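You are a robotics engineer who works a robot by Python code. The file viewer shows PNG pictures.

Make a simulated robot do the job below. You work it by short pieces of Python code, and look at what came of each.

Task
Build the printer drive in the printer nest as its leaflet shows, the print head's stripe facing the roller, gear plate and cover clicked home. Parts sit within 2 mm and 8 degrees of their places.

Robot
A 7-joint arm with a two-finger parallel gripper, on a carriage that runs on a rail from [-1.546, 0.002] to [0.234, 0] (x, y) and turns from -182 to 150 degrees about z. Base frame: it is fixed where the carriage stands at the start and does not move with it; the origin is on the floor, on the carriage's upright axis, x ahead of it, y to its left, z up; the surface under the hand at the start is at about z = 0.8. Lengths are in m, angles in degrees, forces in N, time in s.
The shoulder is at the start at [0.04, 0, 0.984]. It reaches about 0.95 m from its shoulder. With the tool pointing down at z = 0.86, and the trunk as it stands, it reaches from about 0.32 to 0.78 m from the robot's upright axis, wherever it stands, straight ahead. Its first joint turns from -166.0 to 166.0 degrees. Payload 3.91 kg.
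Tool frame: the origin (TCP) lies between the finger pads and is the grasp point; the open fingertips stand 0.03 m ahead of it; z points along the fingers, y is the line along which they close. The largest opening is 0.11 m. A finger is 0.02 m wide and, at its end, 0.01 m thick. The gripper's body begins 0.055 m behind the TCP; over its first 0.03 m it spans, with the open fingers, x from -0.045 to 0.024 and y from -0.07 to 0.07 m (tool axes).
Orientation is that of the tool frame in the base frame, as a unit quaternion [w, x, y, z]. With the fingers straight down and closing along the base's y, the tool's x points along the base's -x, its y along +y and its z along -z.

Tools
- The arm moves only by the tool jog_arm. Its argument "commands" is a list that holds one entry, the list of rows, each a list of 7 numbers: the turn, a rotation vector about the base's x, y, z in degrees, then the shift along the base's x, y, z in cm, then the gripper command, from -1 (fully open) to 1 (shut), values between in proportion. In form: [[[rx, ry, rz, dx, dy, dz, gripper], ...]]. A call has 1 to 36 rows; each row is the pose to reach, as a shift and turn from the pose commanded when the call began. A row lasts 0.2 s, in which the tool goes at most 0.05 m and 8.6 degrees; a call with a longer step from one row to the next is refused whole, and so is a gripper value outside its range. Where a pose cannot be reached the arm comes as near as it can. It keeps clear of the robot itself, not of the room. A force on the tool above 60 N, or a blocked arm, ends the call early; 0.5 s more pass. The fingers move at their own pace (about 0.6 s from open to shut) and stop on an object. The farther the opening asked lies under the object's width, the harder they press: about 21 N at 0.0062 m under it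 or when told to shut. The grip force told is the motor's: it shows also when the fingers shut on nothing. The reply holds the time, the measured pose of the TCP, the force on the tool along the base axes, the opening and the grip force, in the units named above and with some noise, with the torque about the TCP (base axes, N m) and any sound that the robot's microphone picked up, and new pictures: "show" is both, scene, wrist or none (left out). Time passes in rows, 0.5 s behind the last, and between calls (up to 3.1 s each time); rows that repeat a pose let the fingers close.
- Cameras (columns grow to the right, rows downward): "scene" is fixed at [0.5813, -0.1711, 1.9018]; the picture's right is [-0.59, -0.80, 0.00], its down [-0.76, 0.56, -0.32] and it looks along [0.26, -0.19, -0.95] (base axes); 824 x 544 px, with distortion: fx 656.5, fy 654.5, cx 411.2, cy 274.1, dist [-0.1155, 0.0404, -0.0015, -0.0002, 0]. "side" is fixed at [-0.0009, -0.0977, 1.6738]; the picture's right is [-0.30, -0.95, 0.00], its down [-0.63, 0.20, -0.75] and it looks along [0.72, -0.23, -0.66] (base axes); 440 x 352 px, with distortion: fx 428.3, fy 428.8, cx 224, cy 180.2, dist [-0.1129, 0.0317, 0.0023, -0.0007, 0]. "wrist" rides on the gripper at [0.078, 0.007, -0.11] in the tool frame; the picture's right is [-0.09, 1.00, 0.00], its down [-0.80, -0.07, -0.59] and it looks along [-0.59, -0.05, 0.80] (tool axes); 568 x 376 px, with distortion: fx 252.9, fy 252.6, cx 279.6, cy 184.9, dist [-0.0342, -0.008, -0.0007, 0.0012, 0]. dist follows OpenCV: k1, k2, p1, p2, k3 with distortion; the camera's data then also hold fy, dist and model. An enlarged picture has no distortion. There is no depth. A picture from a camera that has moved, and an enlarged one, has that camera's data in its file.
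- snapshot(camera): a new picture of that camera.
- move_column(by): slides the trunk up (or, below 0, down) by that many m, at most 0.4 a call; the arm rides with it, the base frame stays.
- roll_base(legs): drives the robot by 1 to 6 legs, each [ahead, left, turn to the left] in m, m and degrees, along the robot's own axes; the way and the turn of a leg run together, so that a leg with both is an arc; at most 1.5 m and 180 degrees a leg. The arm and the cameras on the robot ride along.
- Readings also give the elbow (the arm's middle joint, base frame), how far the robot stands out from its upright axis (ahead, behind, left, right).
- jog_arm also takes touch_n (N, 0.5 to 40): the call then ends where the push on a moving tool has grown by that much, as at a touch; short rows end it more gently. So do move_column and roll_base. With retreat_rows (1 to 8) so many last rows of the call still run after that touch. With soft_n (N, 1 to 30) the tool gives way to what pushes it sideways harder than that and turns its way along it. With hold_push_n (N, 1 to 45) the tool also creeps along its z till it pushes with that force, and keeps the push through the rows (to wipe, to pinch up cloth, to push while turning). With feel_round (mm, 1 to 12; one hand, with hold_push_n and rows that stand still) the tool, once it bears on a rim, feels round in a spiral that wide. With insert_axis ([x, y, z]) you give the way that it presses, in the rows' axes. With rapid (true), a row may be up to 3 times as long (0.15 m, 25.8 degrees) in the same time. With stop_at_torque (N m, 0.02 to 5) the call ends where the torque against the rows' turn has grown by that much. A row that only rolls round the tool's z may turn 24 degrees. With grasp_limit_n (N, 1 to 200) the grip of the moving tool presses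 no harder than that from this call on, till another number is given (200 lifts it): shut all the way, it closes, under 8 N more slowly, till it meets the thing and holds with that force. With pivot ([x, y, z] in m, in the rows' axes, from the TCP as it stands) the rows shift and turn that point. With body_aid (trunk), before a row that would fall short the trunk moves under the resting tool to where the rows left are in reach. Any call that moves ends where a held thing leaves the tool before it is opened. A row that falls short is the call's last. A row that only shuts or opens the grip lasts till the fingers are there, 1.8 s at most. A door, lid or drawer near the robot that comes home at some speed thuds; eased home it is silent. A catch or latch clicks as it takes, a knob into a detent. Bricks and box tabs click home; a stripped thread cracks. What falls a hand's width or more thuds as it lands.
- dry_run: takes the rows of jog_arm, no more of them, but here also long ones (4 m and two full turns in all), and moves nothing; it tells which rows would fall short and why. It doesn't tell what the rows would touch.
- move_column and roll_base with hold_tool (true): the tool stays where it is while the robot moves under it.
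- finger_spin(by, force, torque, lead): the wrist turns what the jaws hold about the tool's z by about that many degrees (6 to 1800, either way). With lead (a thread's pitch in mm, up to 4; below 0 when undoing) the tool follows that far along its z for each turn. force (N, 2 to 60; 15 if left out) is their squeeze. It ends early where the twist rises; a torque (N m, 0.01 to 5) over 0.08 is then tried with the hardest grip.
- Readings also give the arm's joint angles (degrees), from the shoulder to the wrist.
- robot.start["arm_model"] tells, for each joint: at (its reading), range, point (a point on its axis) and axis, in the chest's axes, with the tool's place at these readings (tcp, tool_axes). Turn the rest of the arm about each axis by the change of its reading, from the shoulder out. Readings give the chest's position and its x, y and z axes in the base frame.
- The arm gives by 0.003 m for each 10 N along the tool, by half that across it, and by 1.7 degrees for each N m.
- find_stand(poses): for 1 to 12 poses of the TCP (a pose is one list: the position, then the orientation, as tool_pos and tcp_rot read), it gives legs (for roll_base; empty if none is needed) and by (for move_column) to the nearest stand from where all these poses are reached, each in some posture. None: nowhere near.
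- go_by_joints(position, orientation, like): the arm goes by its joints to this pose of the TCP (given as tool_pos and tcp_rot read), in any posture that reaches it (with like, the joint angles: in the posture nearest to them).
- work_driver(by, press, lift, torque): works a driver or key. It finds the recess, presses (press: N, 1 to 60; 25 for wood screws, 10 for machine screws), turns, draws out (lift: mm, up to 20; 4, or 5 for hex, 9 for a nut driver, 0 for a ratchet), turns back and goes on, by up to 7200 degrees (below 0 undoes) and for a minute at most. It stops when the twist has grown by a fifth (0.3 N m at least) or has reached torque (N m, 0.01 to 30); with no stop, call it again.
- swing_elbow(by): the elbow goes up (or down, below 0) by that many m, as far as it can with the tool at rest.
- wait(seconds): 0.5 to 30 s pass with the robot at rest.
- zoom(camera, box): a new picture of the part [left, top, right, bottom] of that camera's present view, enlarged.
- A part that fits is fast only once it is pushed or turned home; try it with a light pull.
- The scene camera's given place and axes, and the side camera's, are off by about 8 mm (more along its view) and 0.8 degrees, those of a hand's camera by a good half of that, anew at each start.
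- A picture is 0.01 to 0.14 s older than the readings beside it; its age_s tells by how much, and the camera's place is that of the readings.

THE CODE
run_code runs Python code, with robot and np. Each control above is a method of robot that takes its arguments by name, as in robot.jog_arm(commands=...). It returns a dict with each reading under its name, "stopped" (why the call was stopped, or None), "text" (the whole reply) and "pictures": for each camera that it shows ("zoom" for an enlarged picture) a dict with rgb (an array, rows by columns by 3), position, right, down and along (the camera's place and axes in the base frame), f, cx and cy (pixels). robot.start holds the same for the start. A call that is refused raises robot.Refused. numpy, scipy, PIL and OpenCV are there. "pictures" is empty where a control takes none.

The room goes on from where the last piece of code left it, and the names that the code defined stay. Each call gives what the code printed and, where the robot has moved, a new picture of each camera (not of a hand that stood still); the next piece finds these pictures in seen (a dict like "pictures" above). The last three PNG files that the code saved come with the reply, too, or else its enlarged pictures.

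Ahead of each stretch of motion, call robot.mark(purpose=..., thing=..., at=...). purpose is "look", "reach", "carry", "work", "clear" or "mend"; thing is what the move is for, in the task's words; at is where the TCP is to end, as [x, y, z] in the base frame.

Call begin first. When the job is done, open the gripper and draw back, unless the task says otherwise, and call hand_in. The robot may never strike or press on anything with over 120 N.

Request:
begin()

```text
The code runs in /workdir/runs/start0.
time: 0.0
tool_pos: [0.1908, -0.3371, 1.1424]
tcp_rot: [0.001, 0.0, 1.0, 0.0]
wrist_force: [-0.4, 0.1, -0.4]
torque: [0.03, 0.06, 0.0]
width: 0.1103
gripper_force: 0.0
joint angles: [60.9, -4.7, -4.7, 103.6, -0.4, 81.1, -65.5]
elbow: [0.0403, -0.0072, 1.3658]
trunk travel left (down, up): [-0.429, 0.161]
robot x, y, heading: [0.0009, 0.0007, -0.0]
stands out: [0.444, 1.756, 0.235, 0.406]
chest position: [0.0004, -0.0004, 0.9838]
chest axes: [[1.0, 0.0, 0.0], [0.0, 1.0, 0.0], [0.0, 0.0, 1.0]]
at 0 s; pictures: scene, wrist, side
```

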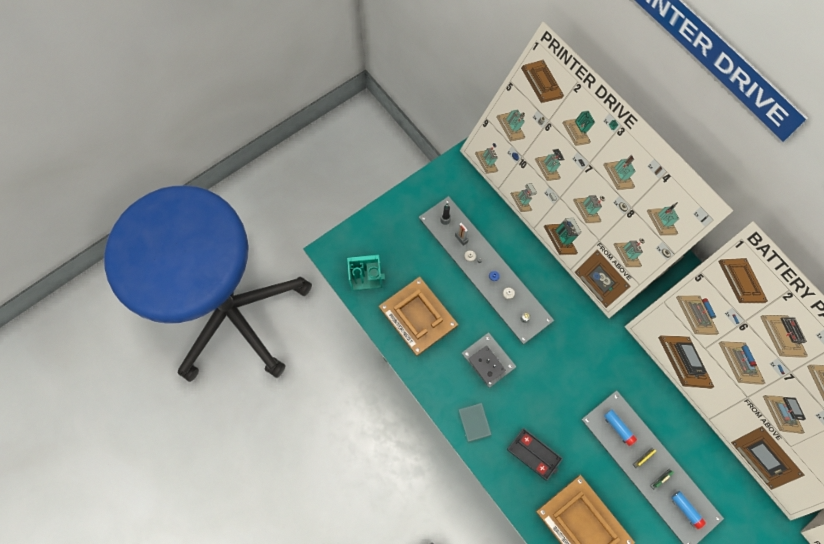

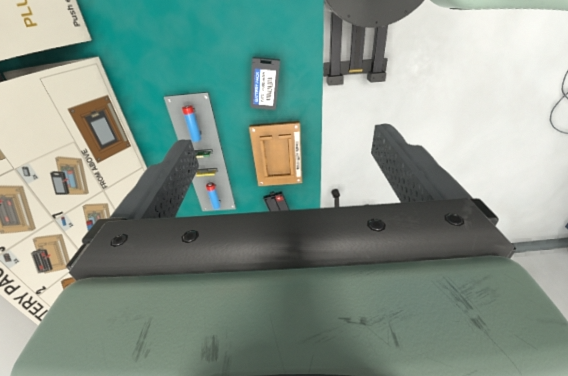

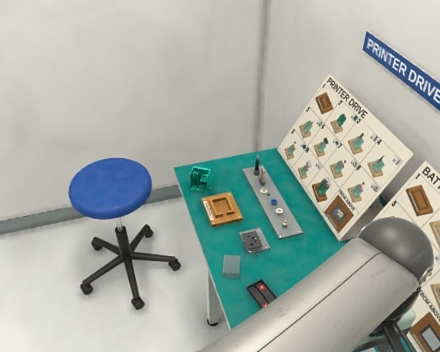

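```python
from PIL import Image
import json
print({k:(v if k not in('pictures','text') else '') for k,v in robot.start.items()})
def Z(cam,box,name):
    r=robot.zoom(camera=cam,box=box)
    p=r['pictures']['zoom']
    Image.fromarray(p['rgb']).save(name)
    print(name,p['rgb'].shape,{k:v for k,v in p.items() if k!='rgb'})
    return p
z1=Z('scene',[450,10,750,320],'leaf.png')
z2=Z('scene',[330,180,570,450],'parts.png')
z3=Z('side',[170,140,320,300],'parts_side.png')
```

```text
{'stopped': None, 'text': '', 'time': 0.0, 'tool_pos': [0.1908, -0.3371, 1.1424], 'tcp_rot': [0.001, 0.0, 1.0, 0.0], 'wrist_force': [-0.4, 0.1, -0.4], 'torque': [0.03, 0.06, 0.0], 'width': 0.1103, 'gripper_force': 0.0, 'joint angles': [60.9, -4.7, -4.7, 103.6, -0.4, 81.1, -65.5], 'elbow': [0.0403, -0.0072, 1.3658], 'trunk travel left (down, up)': [-0.429, 0.161], 'robot x, y, heading': [0.0009, 0.0007, -0.0], 'stands out': [0.444, 1.756, 0.235, 0.406], 'chest position': [0.0004, -0.0004, 0.9838], 'chest axes': [[1.0, 0.0, 0.0], [0.0, 1.0, 0.0], [0.0, 0.0, 1.0]], 'pictures': '', 'arm_model': {'at': [60.9, -4.65, -4.69, 103.58, -0.38, 81.06, -65.51], 'range': [[-164.0, 164.0], [-84.0, 118.0], [-147.0, 147.0], [2.0, 147.0], [-164.0, 164.0], [-115.0, 115.0], [-172.0, 172.0]], 'point': [[0.04, 0.0, -0.16], [0.04, 0.0, 0.0], [0.0355, 0.0081, 0.1136], [0.0406, -0.0074, 0.3818], [0.0899, -0.1164, 0.4012], [0.1902, -0.3365, 0.3632], [0.1902, -0.3365, 0.2932]], 'axis': [[0.0, 0.0, -1.0], [0.8737, 0.4864, 0.0], [-0.0395, 0.0709, 0.9967], [0.9105, 0.4136, 0.0066], [0.4095, -0.899, -0.1554], [0.91, 0.4145, 0.0], [0.0, 0.0, -1.0]], 'slides': [False, False, False, False, False, False, False], 'tcp': [0.1902, -0.3365, 0.1582], 'tool_axes': [[-1.0, 0.0, 0.0], [0.0, 1.0, 0.0], [0.0, 0.0, -1.0]]}}
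leaf.png (543, 824, 3) {'position': array([ 0.5813, -0.1711,  1.9018]), 'right': array([-0.5948, -0.8039,  0.    ]), 'down': array([-0.7606,  0.5628, -0.3235]), 'along': array([ 0.2601, -0.1924, -0.9462]), 'f': 1098.7, 'cx': 83.5, 'cy': 462.9, 'age_s': 0.053}
parts.png (543, 824, 3) {'position': array([ 0.5813, -0.1711,  1.9018]), 'right': array([-0.5948, -0.8039,  0.    ]), 'down': array([-0.7606,  0.5628, -0.3235]), 'along': array([ 0.2601, -0.1924, -0.9462]), 'f': 1298.4, 'cx': 333.5, 'cy': 188.1, 'age_s': 0.053}
parts_side.png (351, 440, 3) {'position': array([-9.0000e-04, -9.7700e-02,  1.6738e+00]), 'right': array([-0.3035, -0.9528,  0.    ]), 'down': array([-0.6287,  0.2003, -0.7514]), 'along': array([ 0.716 , -0.2281, -0.6598]), 'f': 929.3, 'cx': 173.3, 'cy': 87.9, 'age_s': 0.077}
at 0 s; pictures: leaf.png, parts.png, parts_side.png
```

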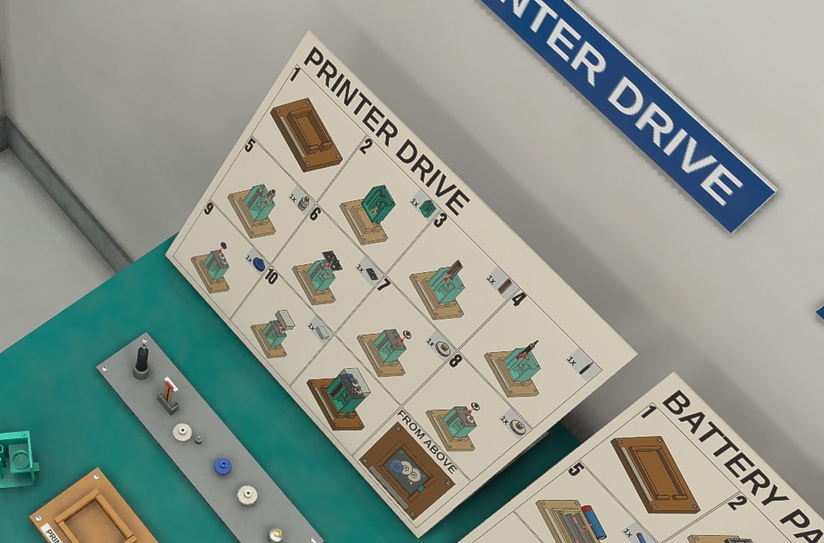

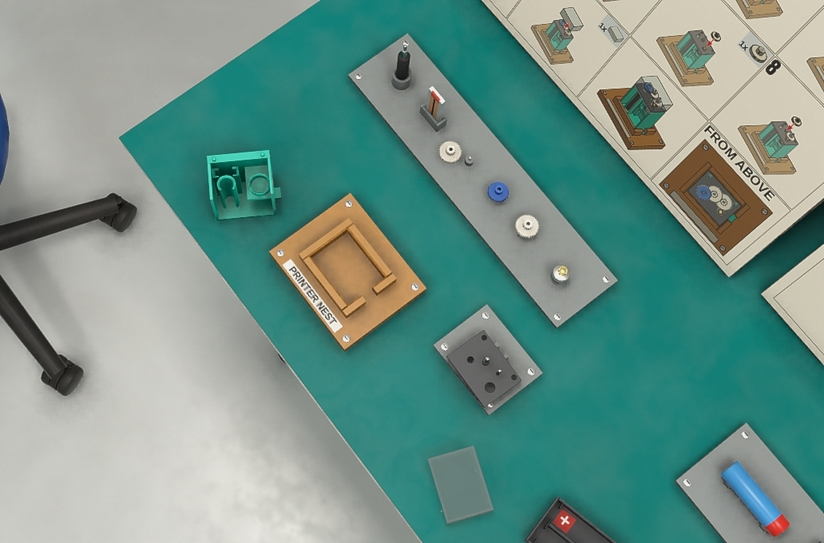

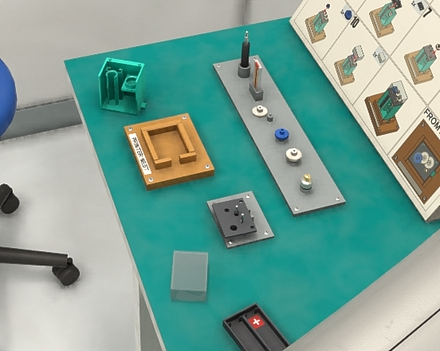

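```python
import cv2
from scipy.spatial.transform import Rotation as Rot
def ray(p,u,v):
    if 'dist' in p and p['dist'] is not None:
        K=np.array([[p['f'],0,p['cx']],[0,p.get('fy',p['f']),p['cy']],[0,0,1]])
        x,y=cv2.undistortPoints(np.array([[[u,v]]],float),K,np.array(p['dist'],float))[0,0]
    else:
        x=(u-p['cx'])/p['f']; y=(v-p['cy'])/p.get('fy',p['f'])
    d=np.array(p['right'])*x+np.array(p['down'])*y+np.array(p['along'])
    return np.array(p['position'],float),d/np.linalg.norm(d)
def onz(p,u,v,z):
    o,d=ray(p,u,v); return o+d*(z-o[2])/d[2]
def proj(p,X):
    X=np.atleast_2d(X)-np.array(p['position'])
    c=np.stack([X@np.array(p['right']),X@np.array(p['down']),X@np.array(p['along'])],1)
    x=c[:,0]/c[:,2];y=c[:,1]/c[:,2]
    if 'dist' in p and p['dist'] is not None:
        k1,k2,p1,p2,k3=p['dist'];r2=x*x+y*y;s=1+k1*r2+k2*r2*r2+k3*r2**3
        x,y=x*s+2*p1*x*y+p2*(r2+2*x*x),y*s+p1*(r2+2*y*y)+2*p2*x*y
    return np.stack([x*p['f']+p['cx'],y*p.get('fy',p['f'])+p['cy']],1)
def tri(obs):
    A=np.zeros((3,3));b=np.zeros(3)
    for p,u,v in obs:
        o,d=ray(p,u,v);M=np.eye(3)-np.outer(d,d);A+=M;b+=M@o
    X=np.linalg.solve(A,b)
    res=[np.linalg.norm(np.cross(X-ray(p,u,v)[0],ray(p,u,v)[1])) for p,u,v in obs]
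    return X,np.round(res,4)
def Z(cam,box,name=None):
    p=robot.zoom(camera=cam,box=[float(b) for b in box])['pictures']['zoom']
    if name: Image.fromarray(p['rgb']).save(name)
    return p
S0=robot.start['pictures']
print({k:v for k,v in S0['scene'].items() if k!='rgb'})
print({k:v for k,v in S0['wrist'].items() if k!='rgb'})
# leaflet corners in z1
cs=[(309,31),(637,354),(417,536),(166,256)]
dirs=[ray(z1,*c)[1] for c in cs]
def norm(p,d): return [d@p['right']/(d@p['along']),d@p['down']/(d@p['along'])]
W,H=1800,1450
Hm=cv2.getPerspectiveTransform(np.float32([[0,0],[W,0],[W,H],[0,H]]),np.float32([norm(z1,d) for d in dirs]))
out=np.zeros((H,W,3),np.uint8)
for x in range(450,740,110):
  for y in range(15,320,72):
    p=Z('scene',[x,y,x+137,y+90])
    K=np.array([[p['f'],0,p['cx']],[0,p['f'],p['cy']],[0,0,1]])
    im=cv2.warpPerspective(p['rgb'],K@Hm,(W,H),flags=cv2.WARP_INVERSE_MAP|cv2.INTER_CUBIC)
    m=cv2.warpPerspective(np.full(p['rgb'].shape[:2],255,np.uint8),K@Hm,(W,H),flags=cv2.WARP_INVERSE_MAP)
    m=cv2.erode(m,np.ones((7,7)))==255
    out[m]=im[m]
leaf=out
Image.fromarray(out).save('leaf.png')
```

```text
{'position': array([ 0.5813, -0.1711,  1.9018]), 'right': array([-0.5948, -0.8039,  0.    ]), 'down': array([-0.7606,  0.5628, -0.3235]), 'along': array([ 0.2601, -0.1924, -0.9462]), 'f': 656.5, 'cx': 411.2, 'cy': 274.1, 'fy': 654.5, 'dist': array([-0.1155,  0.0404, -0.0015, -0.0002,  0.    ]), 'model': 'radial', 'age_s': 0.053}
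{'position': array([ 0.1102, -0.3285,  1.2521]), 'right': array([0.0892, 0.996 , 0.0016]), 'down': array([ 0.8005, -0.0726,  0.5949]), 'along': array([ 0.5927, -0.0518, -0.8038]), 'f': 252.9, 'cx': 279.6, 'cy': 184.9, 'fy': 252.6, 'dist': array([-0.0342, -0.008 , -0.0007,  0.0012,  0.    ]), 'model': 'radial', 'age_s': 0.042}
at 0 s; pictures: leaf.png
```

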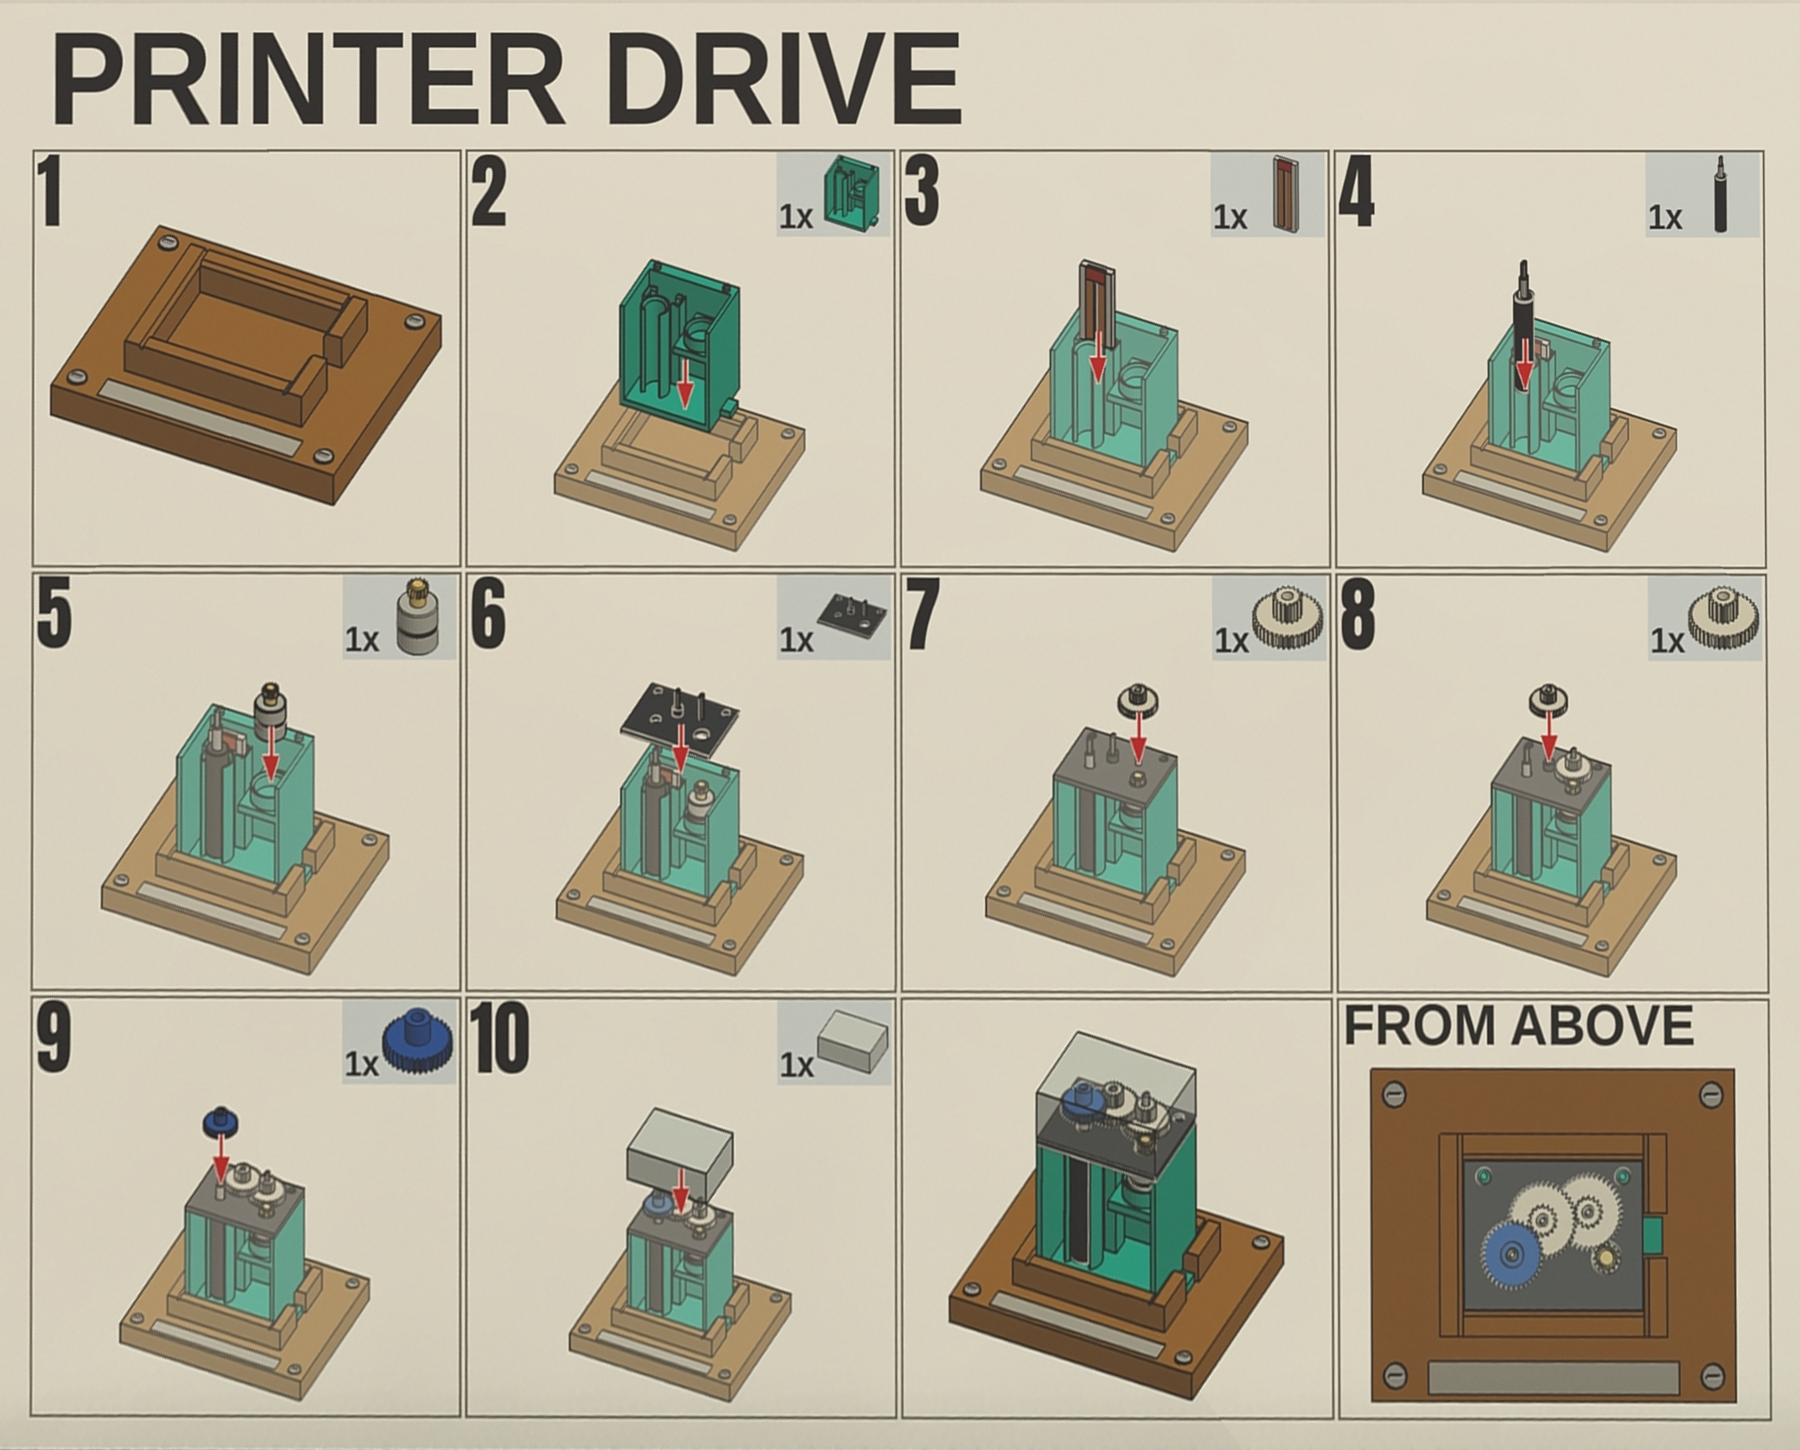

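```python
def crop(im,box,s,name=None):
    x0,y0,x1,y1=box
    o=cv2.resize(im[y0:y1,x0:x1],None,fx=s,fy=s,interpolation=cv2.INTER_CUBIC)
    if name: Image.fromarray(o).save(name)
    return o
crop(leaf,(900,990,1780,1420),2.2,'a.png')
Image.fromarray(np.hstack([crop(leaf,(600,240,780,500),3.5),crop(leaf,(1030,240,1210,500),3.5),crop(leaf,(1460,240,1640,500),3.5)])).save('b.png')
Image.fromarray(np.hstack([crop(leaf,(160,670,330,900),3),crop(leaf,(600,670,760,900),3),crop(leaf,(1040,670,1200,900),3),crop(leaf,(1470,670,1630,900),3)])).save('c.png')
```

```text
at 0 s; pictures: a.png, b.png, c.png
```

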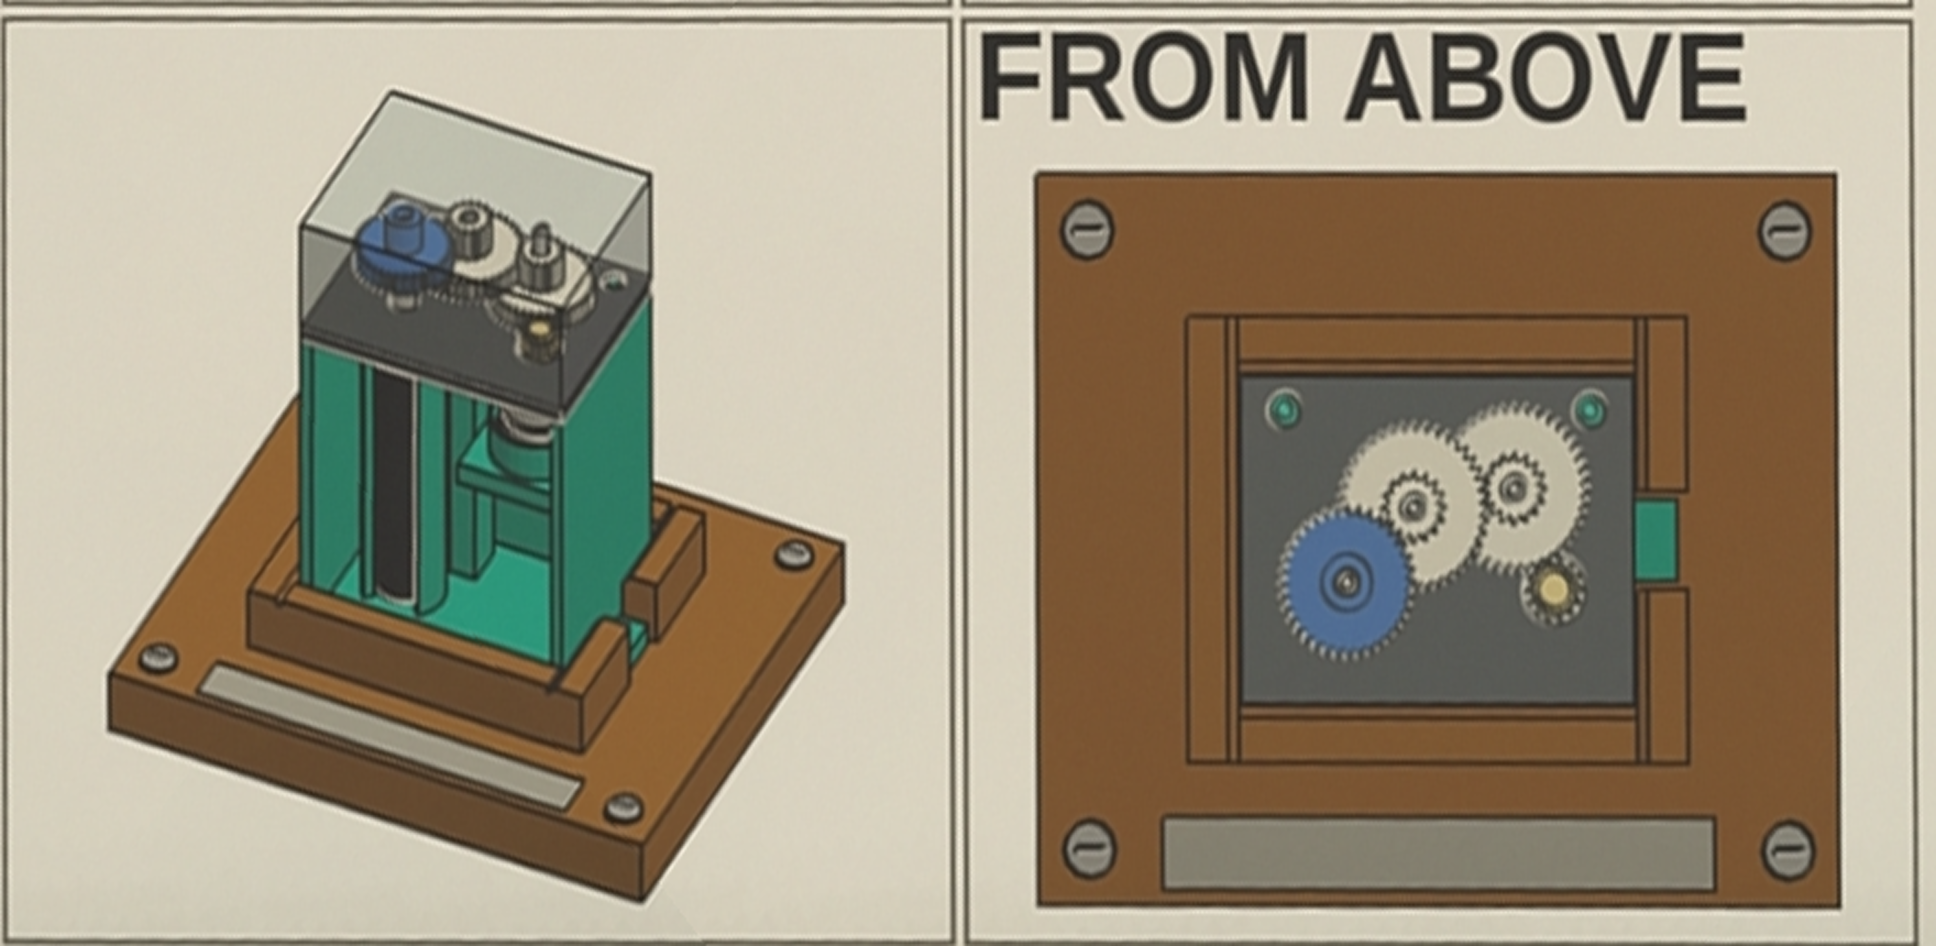

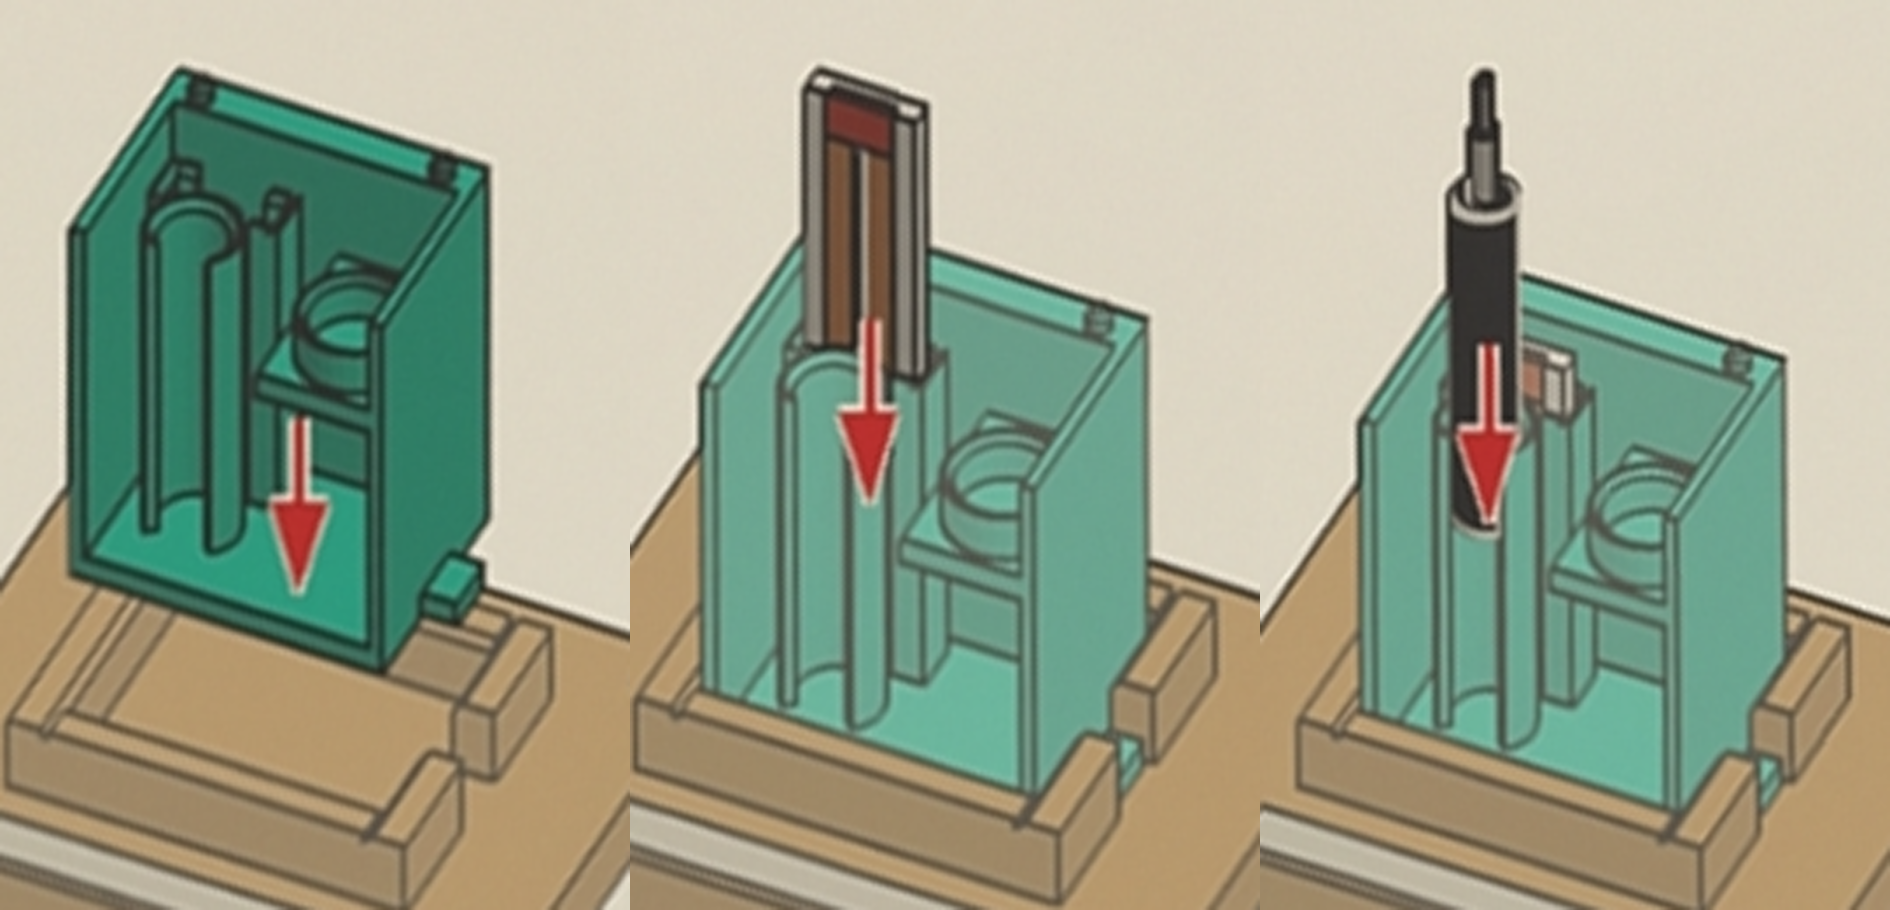

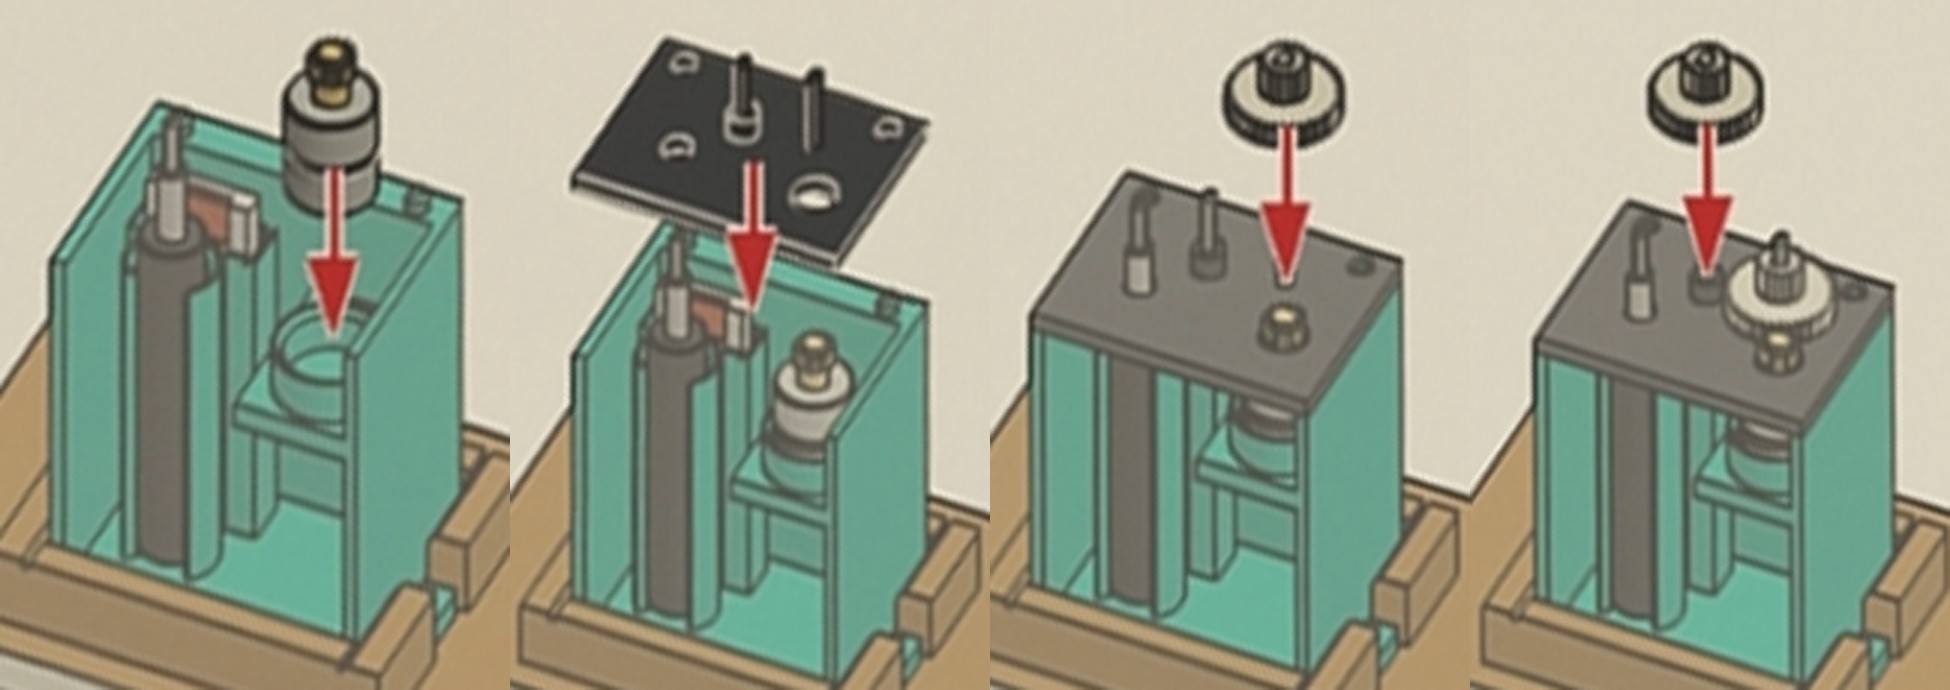

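```python
sA=Z('scene',[335,245,472,360],'a.png')
sB=Z('scene',[400,190,537,280],'b.png')
sC=Z('scene',[440,260,577,350],'c.png')
```

```text
at 0 s; pictures: a.png, b.png, c.png
```

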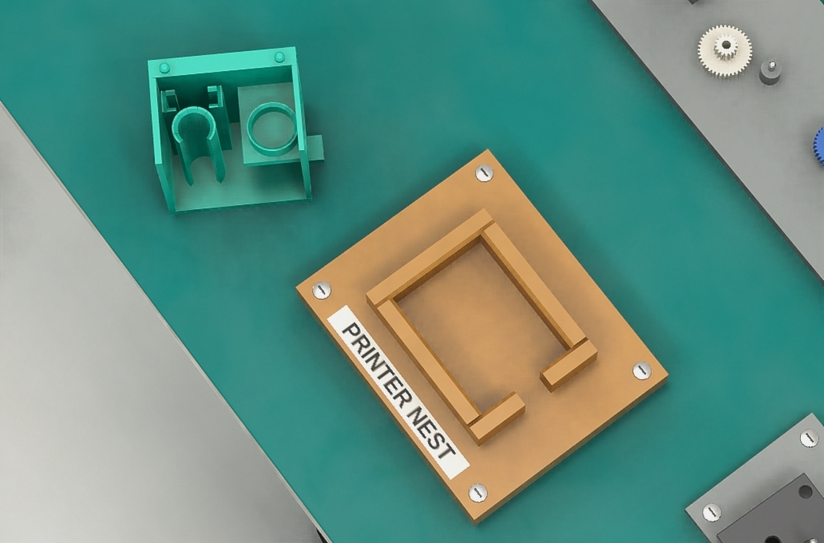

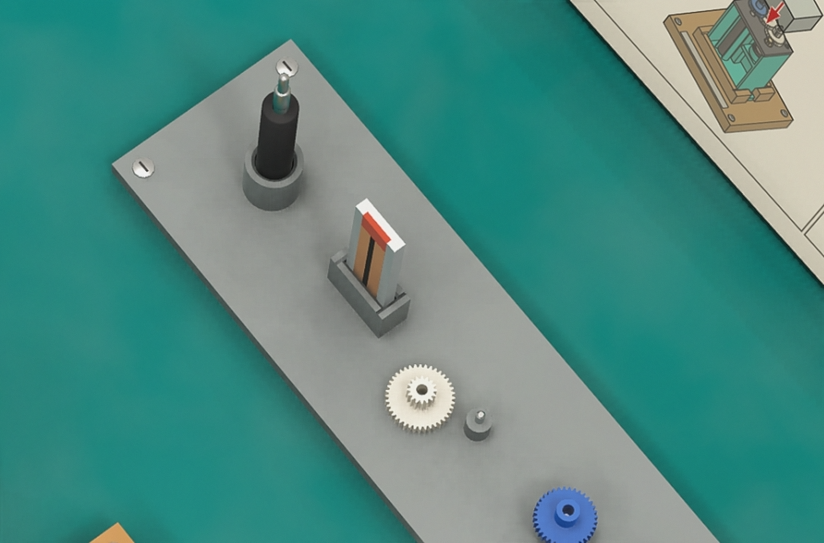

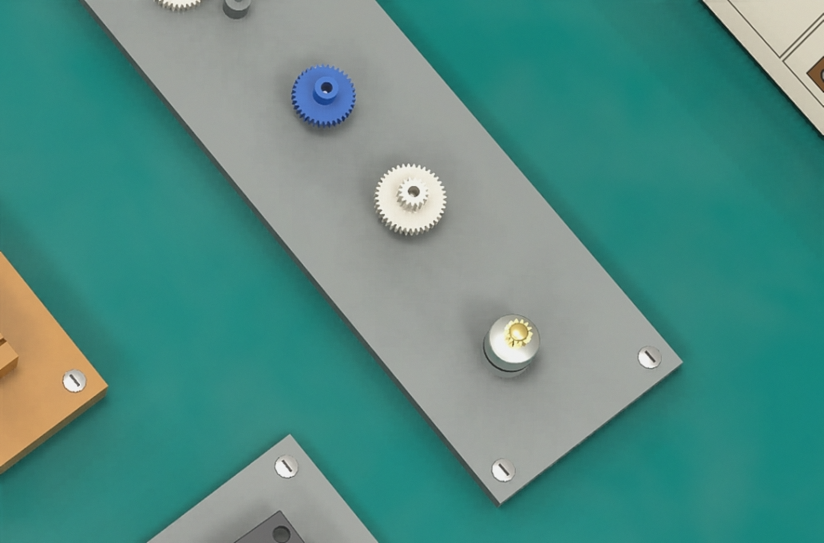

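```python
sD=Z('scene',[450,328,530,392],'a.png')
sE=Z('scene',[440,395,510,450],'b.png')
sF=Z('scene',[335,245,400,298],'c.png')
for p in (sA,sB,sC,sD,sE,sF): print(p['f'],p['cx'],p['cy'])
```

```text
3079.5 448.1 137.1
3925.7 67.1 507.0
3904.3 -171.4 84.8
5477.3 -249.8 -452.2
6289.4 -205.8 -1168.2
6694.5 858.2 298.0
at 0 s; pictures: a.png, b.png, c.png
```

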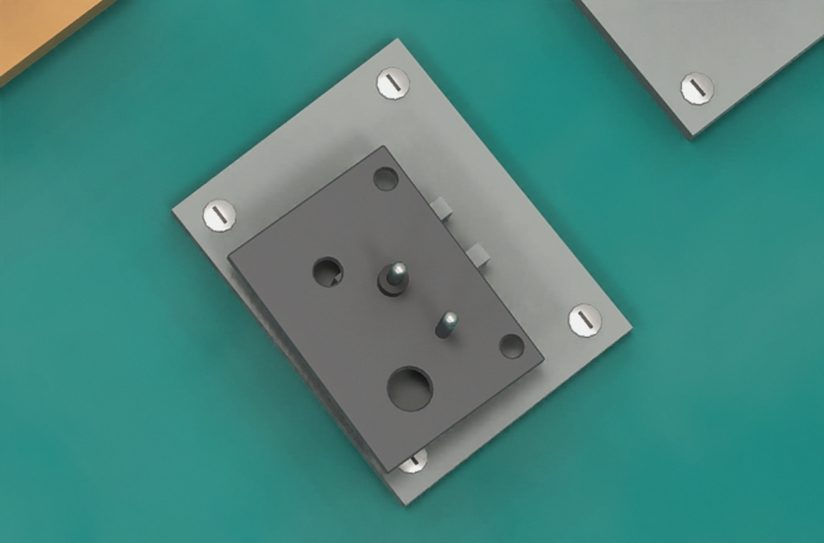

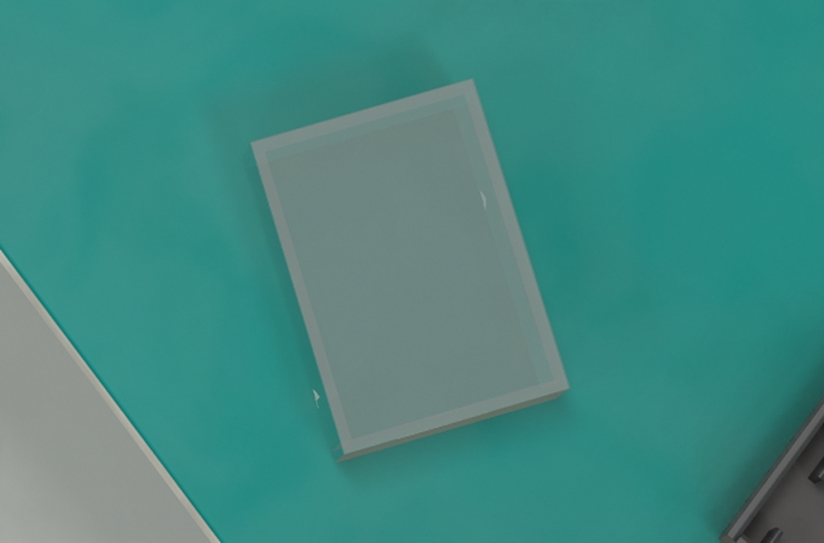

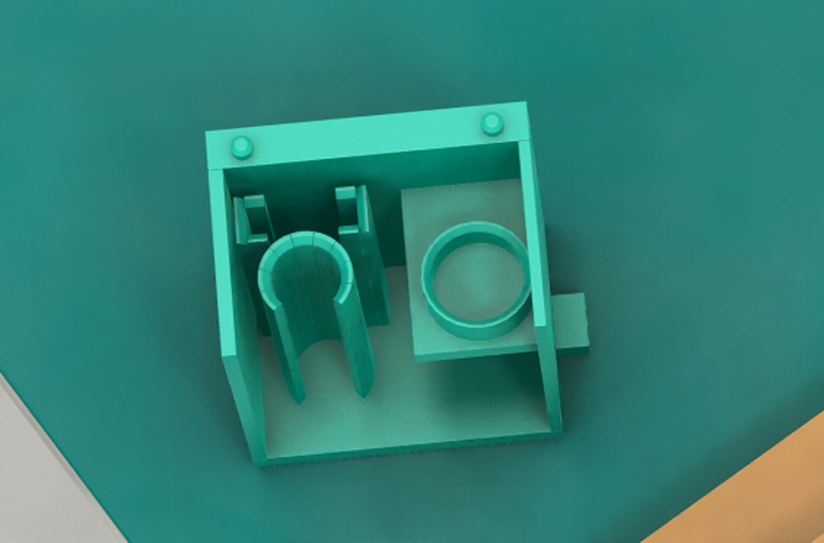

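```python
def up(p,s,name):
    Image.fromarray(cv2.resize(p['rgb'],None,fx=s,fy=s,interpolation=cv2.INTER_CUBIC)).save(name)
def ZS(cam,box,name,s=2):
    p=dict(Z(cam,box))
    p['rgb']=cv2.resize(p['rgb'],None,fx=s,fy=s,interpolation=cv2.INTER_CUBIC)
    p['f']*=s;p['cx']=(p['cx']+.5)*s-.5;p['cy']=(p['cy']+.5)*s-.5
    if name: Image.fromarray(p['rgb']).save(name)
    return p
dA=ZS('side',[178,160,252,230],'a.png')
dB=ZS('side',[235,148,310,242],'b.png')
dC=ZS('side',[212,222,286,282],'c.png')
```

```text
at 0 s; pictures: a.png, b.png, c.png
```

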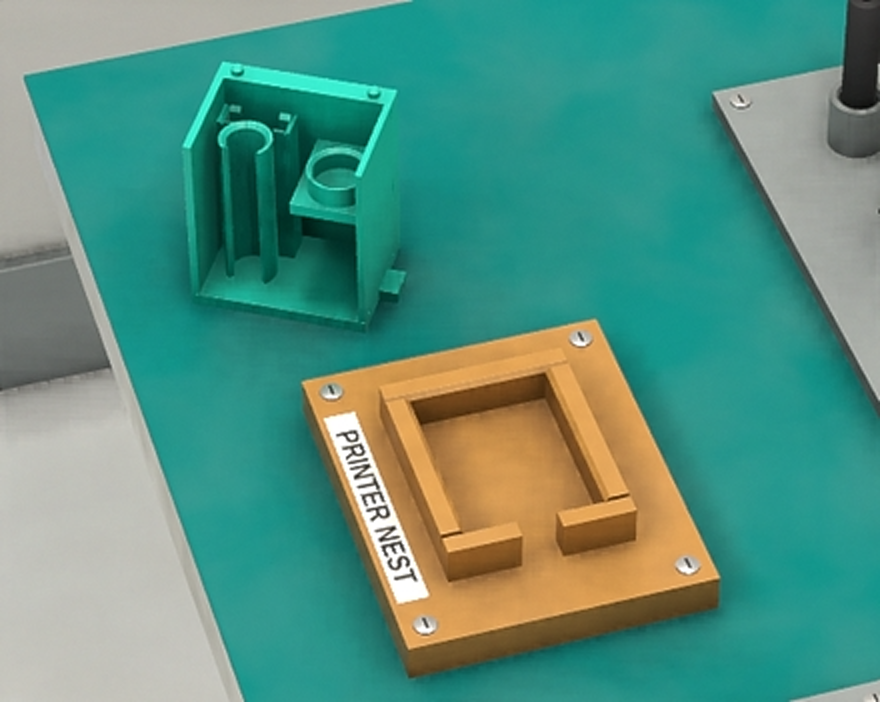

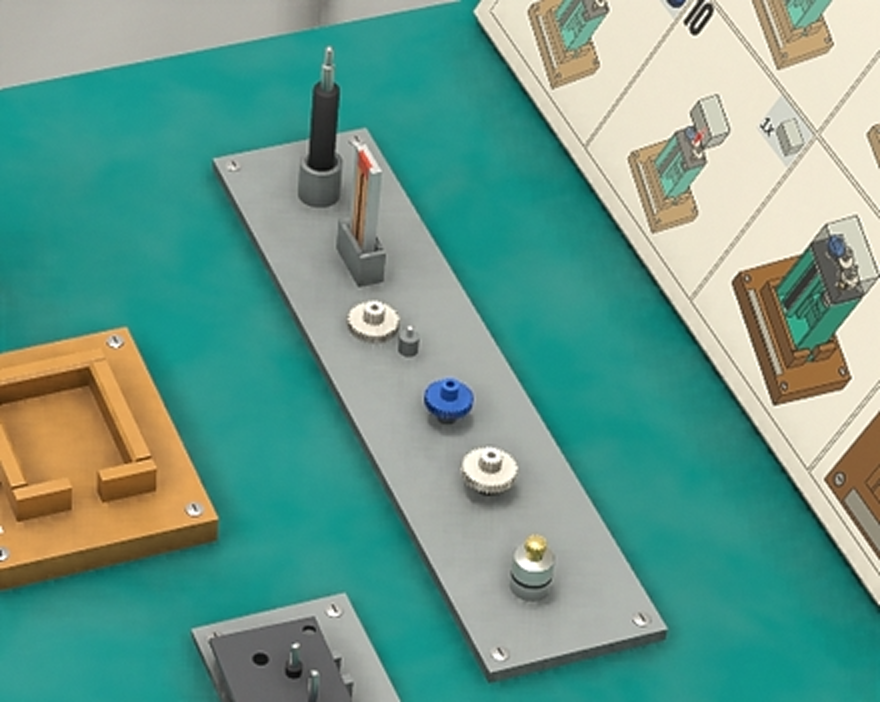

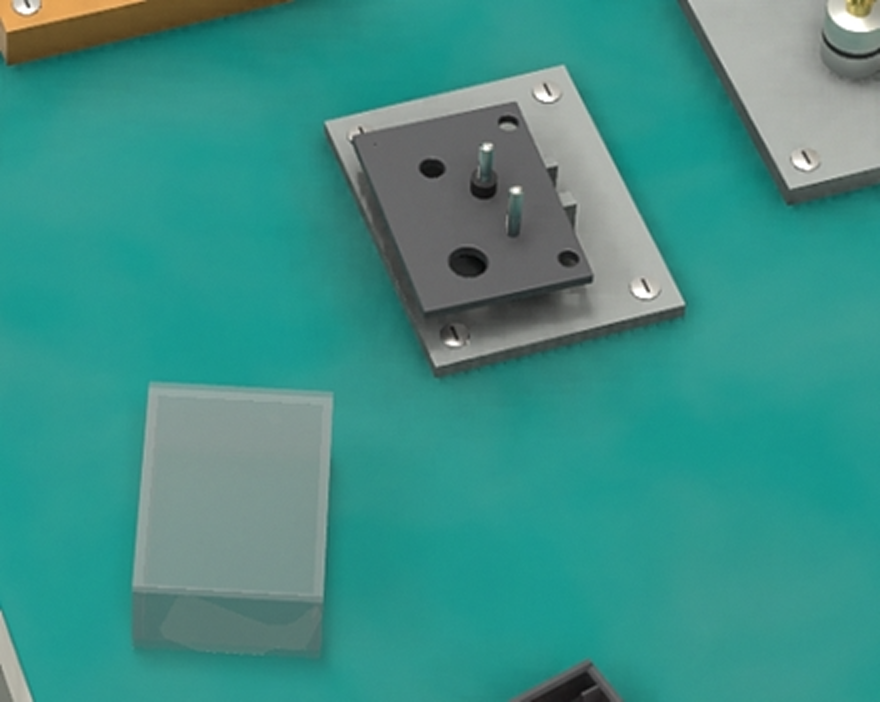

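```python
C={
'n_fl':[(sA,321.5,290),(dA,331,391)],'n_bl':[(sA,484.5,173),(dA,581,338)],'n_br':[(sA,641.5,371),(dA,687,564)],'n_fr':[(sA,478,493),(dA,425,623)],
'r_fl':[(sB,143,168),(dB,234,165)],'r_br':[(sC,650,357),(dB,641,619)],'r_fr':[(sC,503.5,470),(dB,500,653)],
'p_bl':[(sD,393,83),(dC,547,92)],'p_br':[(sD,585,320),(dC,645,287)],
'f_pinL':[(sF,241,146),(dA,237,68)],'f_pinR':[(sF,492,123),(dA,374,91)],
'f_bl':[(sF,205,131),(dA,223,62)],'f_br':[(sF,526,101),(dA,397,91)],'f_fl':[(sF,222,357),(dA,182,148)],'f_fr':[(sF,547,325),(dA,366,177)],
'f_frb':[(sF,563,437),(dA,369,331)],
'roll_top':[(sB,284,76),(dB,329,49)],'head_a':[(sB,366,199),(dB,364,143)],'head_b':[(sB,405,245),(dB,382,171)],
'gA':[(sB,421.5,389.5),(dB,374,306)],'peg':[(sB,481,413),(dB,409,327)],'gBlue':[(sC,326,88),(dB,450,382)],'gB':[(sC,413.5,191),(dB,491,454)],'motor':[(sC,518,330),(dB,536,541)],
'pl_bl':[(sD,385,146),(dC,517,102)],'pl_br':[(sD,544,359),(dC,593,277)],'pl_fr':[(sD,388,470),(dC,425,312)],'pl_fl':[(sD,228,256),(dC,354,135)],
'pl_pin1':[(sD,451,318),(dC,516,189)],'pl_pin2':[(sD,400,268),(dC,486,146)],
'c_bl':[(sE,473,79),(dC,334,393)],'c_br':[(sE,569,386),(dC,323,597)],'c_fr':[(sE,344,453),(dC,133,587)],'c_fl':[(sE,251,143),(dC,150,382)],
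}
for k,v in C.items():
    X,r=tri(v);print(k,X.round(4),r)
```

```text
n_fl [ 0.8572 -0.3146  0.8275] [0.0032 0.0032]
n_bl [ 0.8582 -0.3895  0.8261] [0.0028 0.0028]
n_br [ 0.7649 -0.3899  0.8246] [0.0033 0.0033]
n_fr [ 0.7638 -0.3152  0.8264] [0.0037 0.0037]
r_fl [ 0.9517 -0.4714  0.8202] [0.0019 0.0019]
r_br [ 0.674  -0.5297  0.8134] [0.0034 0.0034]
r_fr [ 0.6733 -0.4741  0.8148] [0.0035 0.0035]
p_bl [ 0.7109 -0.4253  0.8143] [0.0035 0.0035]
p_br [ 0.6502 -0.4257  0.8136] [0.0038 0.0038]
f_pinL [ 0.9432 -0.3113  0.8798] [0.0025 0.0025]
f_pinR [ 0.9226 -0.3467  0.8785] [0.0024 0.0024]
f_bl [ 0.9496 -0.3085  0.8778] [0.0023 0.0023]
f_br [ 0.9232 -0.3538  0.8763] [0.0024 0.0024]
f_fl [ 0.9162 -0.2882  0.8772] [0.0028 0.0028]
f_fr [ 0.8898 -0.3345  0.8758] [0.0021 0.0021]
f_frb [ 0.8898 -0.3342  0.8162] [0.0024 0.0024]
roll_top [ 0.9252 -0.4995  0.8945] [0.0018 0.0018]
head_a [ 0.8876 -0.5011  0.8752] [0.002 0.002]
head_b [ 0.87   -0.5016  0.8746] [0.0018 0.0018]
gA [ 0.8443 -0.4916  0.8285] [0.0024 0.0024]
peg [ 0.8282 -0.5003  0.8292] [0.0029 0.0029]
gBlue [ 0.7887 -0.5002  0.8354] [0.0025 0.0025]
gB [ 0.7499 -0.501   0.8336] [0.0028 0.0028]
motor [ 0.6999 -0.4969  0.8385] [0.0031 0.0031]
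pl_bl [ 0.7003 -0.4132  0.8261] [0.0035 0.0035]
pl_br [ 0.6484 -0.4118  0.8242] [0.0038 0.0038]
pl_fr [ 0.6495 -0.3728  0.8252] [0.004 0.004]
pl_fl [ 0.7014 -0.374   0.827 ] [0.0035 0.0035]
pl_pin1 [ 0.6644 -0.3987  0.8406] [0.0037 0.0037]
pl_pin2 [ 0.678  -0.3968  0.8408] [0.0037 0.0037]
c_bl [ 0.6297 -0.3446  0.8314] [0.004 0.004]
c_br [ 0.5809 -0.3257  0.8304] [0.0045 0.0045]
c_fr [ 0.5945 -0.2888  0.8313] [0.0046 0.0046]
c_fl [ 0.6434 -0.3077  0.8327] [0.0042 0.0042]
at 0 s; pictures: none, as the robot has not moved
```

```python
R0=np.diag([-1.,1,-1])
def Rt(yaw,lean=0):
    # lean>0: fingers point away from camera side (hand leans toward the camera side)
    return Rot.from_euler('z',yaw,degrees=True).as_matrix()@Rot.from_euler('y',-lean,degrees=True).as_matrix()@R0
def quat(R):
    q=Rot.from_matrix(R).as_quat();return [float(q[3]),float(q[0]),float(q[1]),float(q[2])]
def q2R(q): return Rot.from_quat([q[1],q[2],q[3],q[0]]).as_matrix()
print(Rt(0,20)[:,2])
for name,P in {'frame':[[0.92,-0.32,0.87]+quat(Rt(-31))],'roller0':[[0.925,-0.5,0.89]+quat(Rt(-37))],'roller28':[[0.915,-0.492,0.885]+quat(Rt(-37,28))],'gA':[[0.844,-0.492,0.845]+quat(Rt(-37))]}.items():
    try: print(name,robot.find_stand(poses=P)['text'])
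    except Exception as e: print(name,e)
wL=Z('wrist',[100,125,220,225],'a.png')
wR=Z('wrist',[355,110,475,210],'b.png')
for i in range(4):
    r=robot.snapshot(camera='wrist');print(r['text'],r['pictures']['wrist']['position'],r['pictures']['wrist']['along'])
print(r.keys())
```

```text
[ 0.34202014  0.         -0.93969262]
frame legs: None
by: None
roller0 legs: None
by: None
roller28 legs: [[0.2382, -0.0003, 0.0], [0.0, 0.0, -15.0]]
by: 0.1
gA legs: None
by: None
taken [ 0.1102 -0.3285  1.2521] [ 0.5927 -0.0518 -0.8038]
taken [ 0.1102 -0.3285  1.2521] [ 0.5927 -0.0518 -0.8038]
taken [ 0.1102 -0.3285  1.2521] [ 0.5927 -0.0518 -0.8038]
taken [ 0.1102 -0.3285  1.2521] [ 0.5927 -0.0518 -0.8038]
dict_keys(['stopped', 'text', 'taken', 'pictures'])
at 0 s; pictures: scene, wrist, side, a.png, b.png
```

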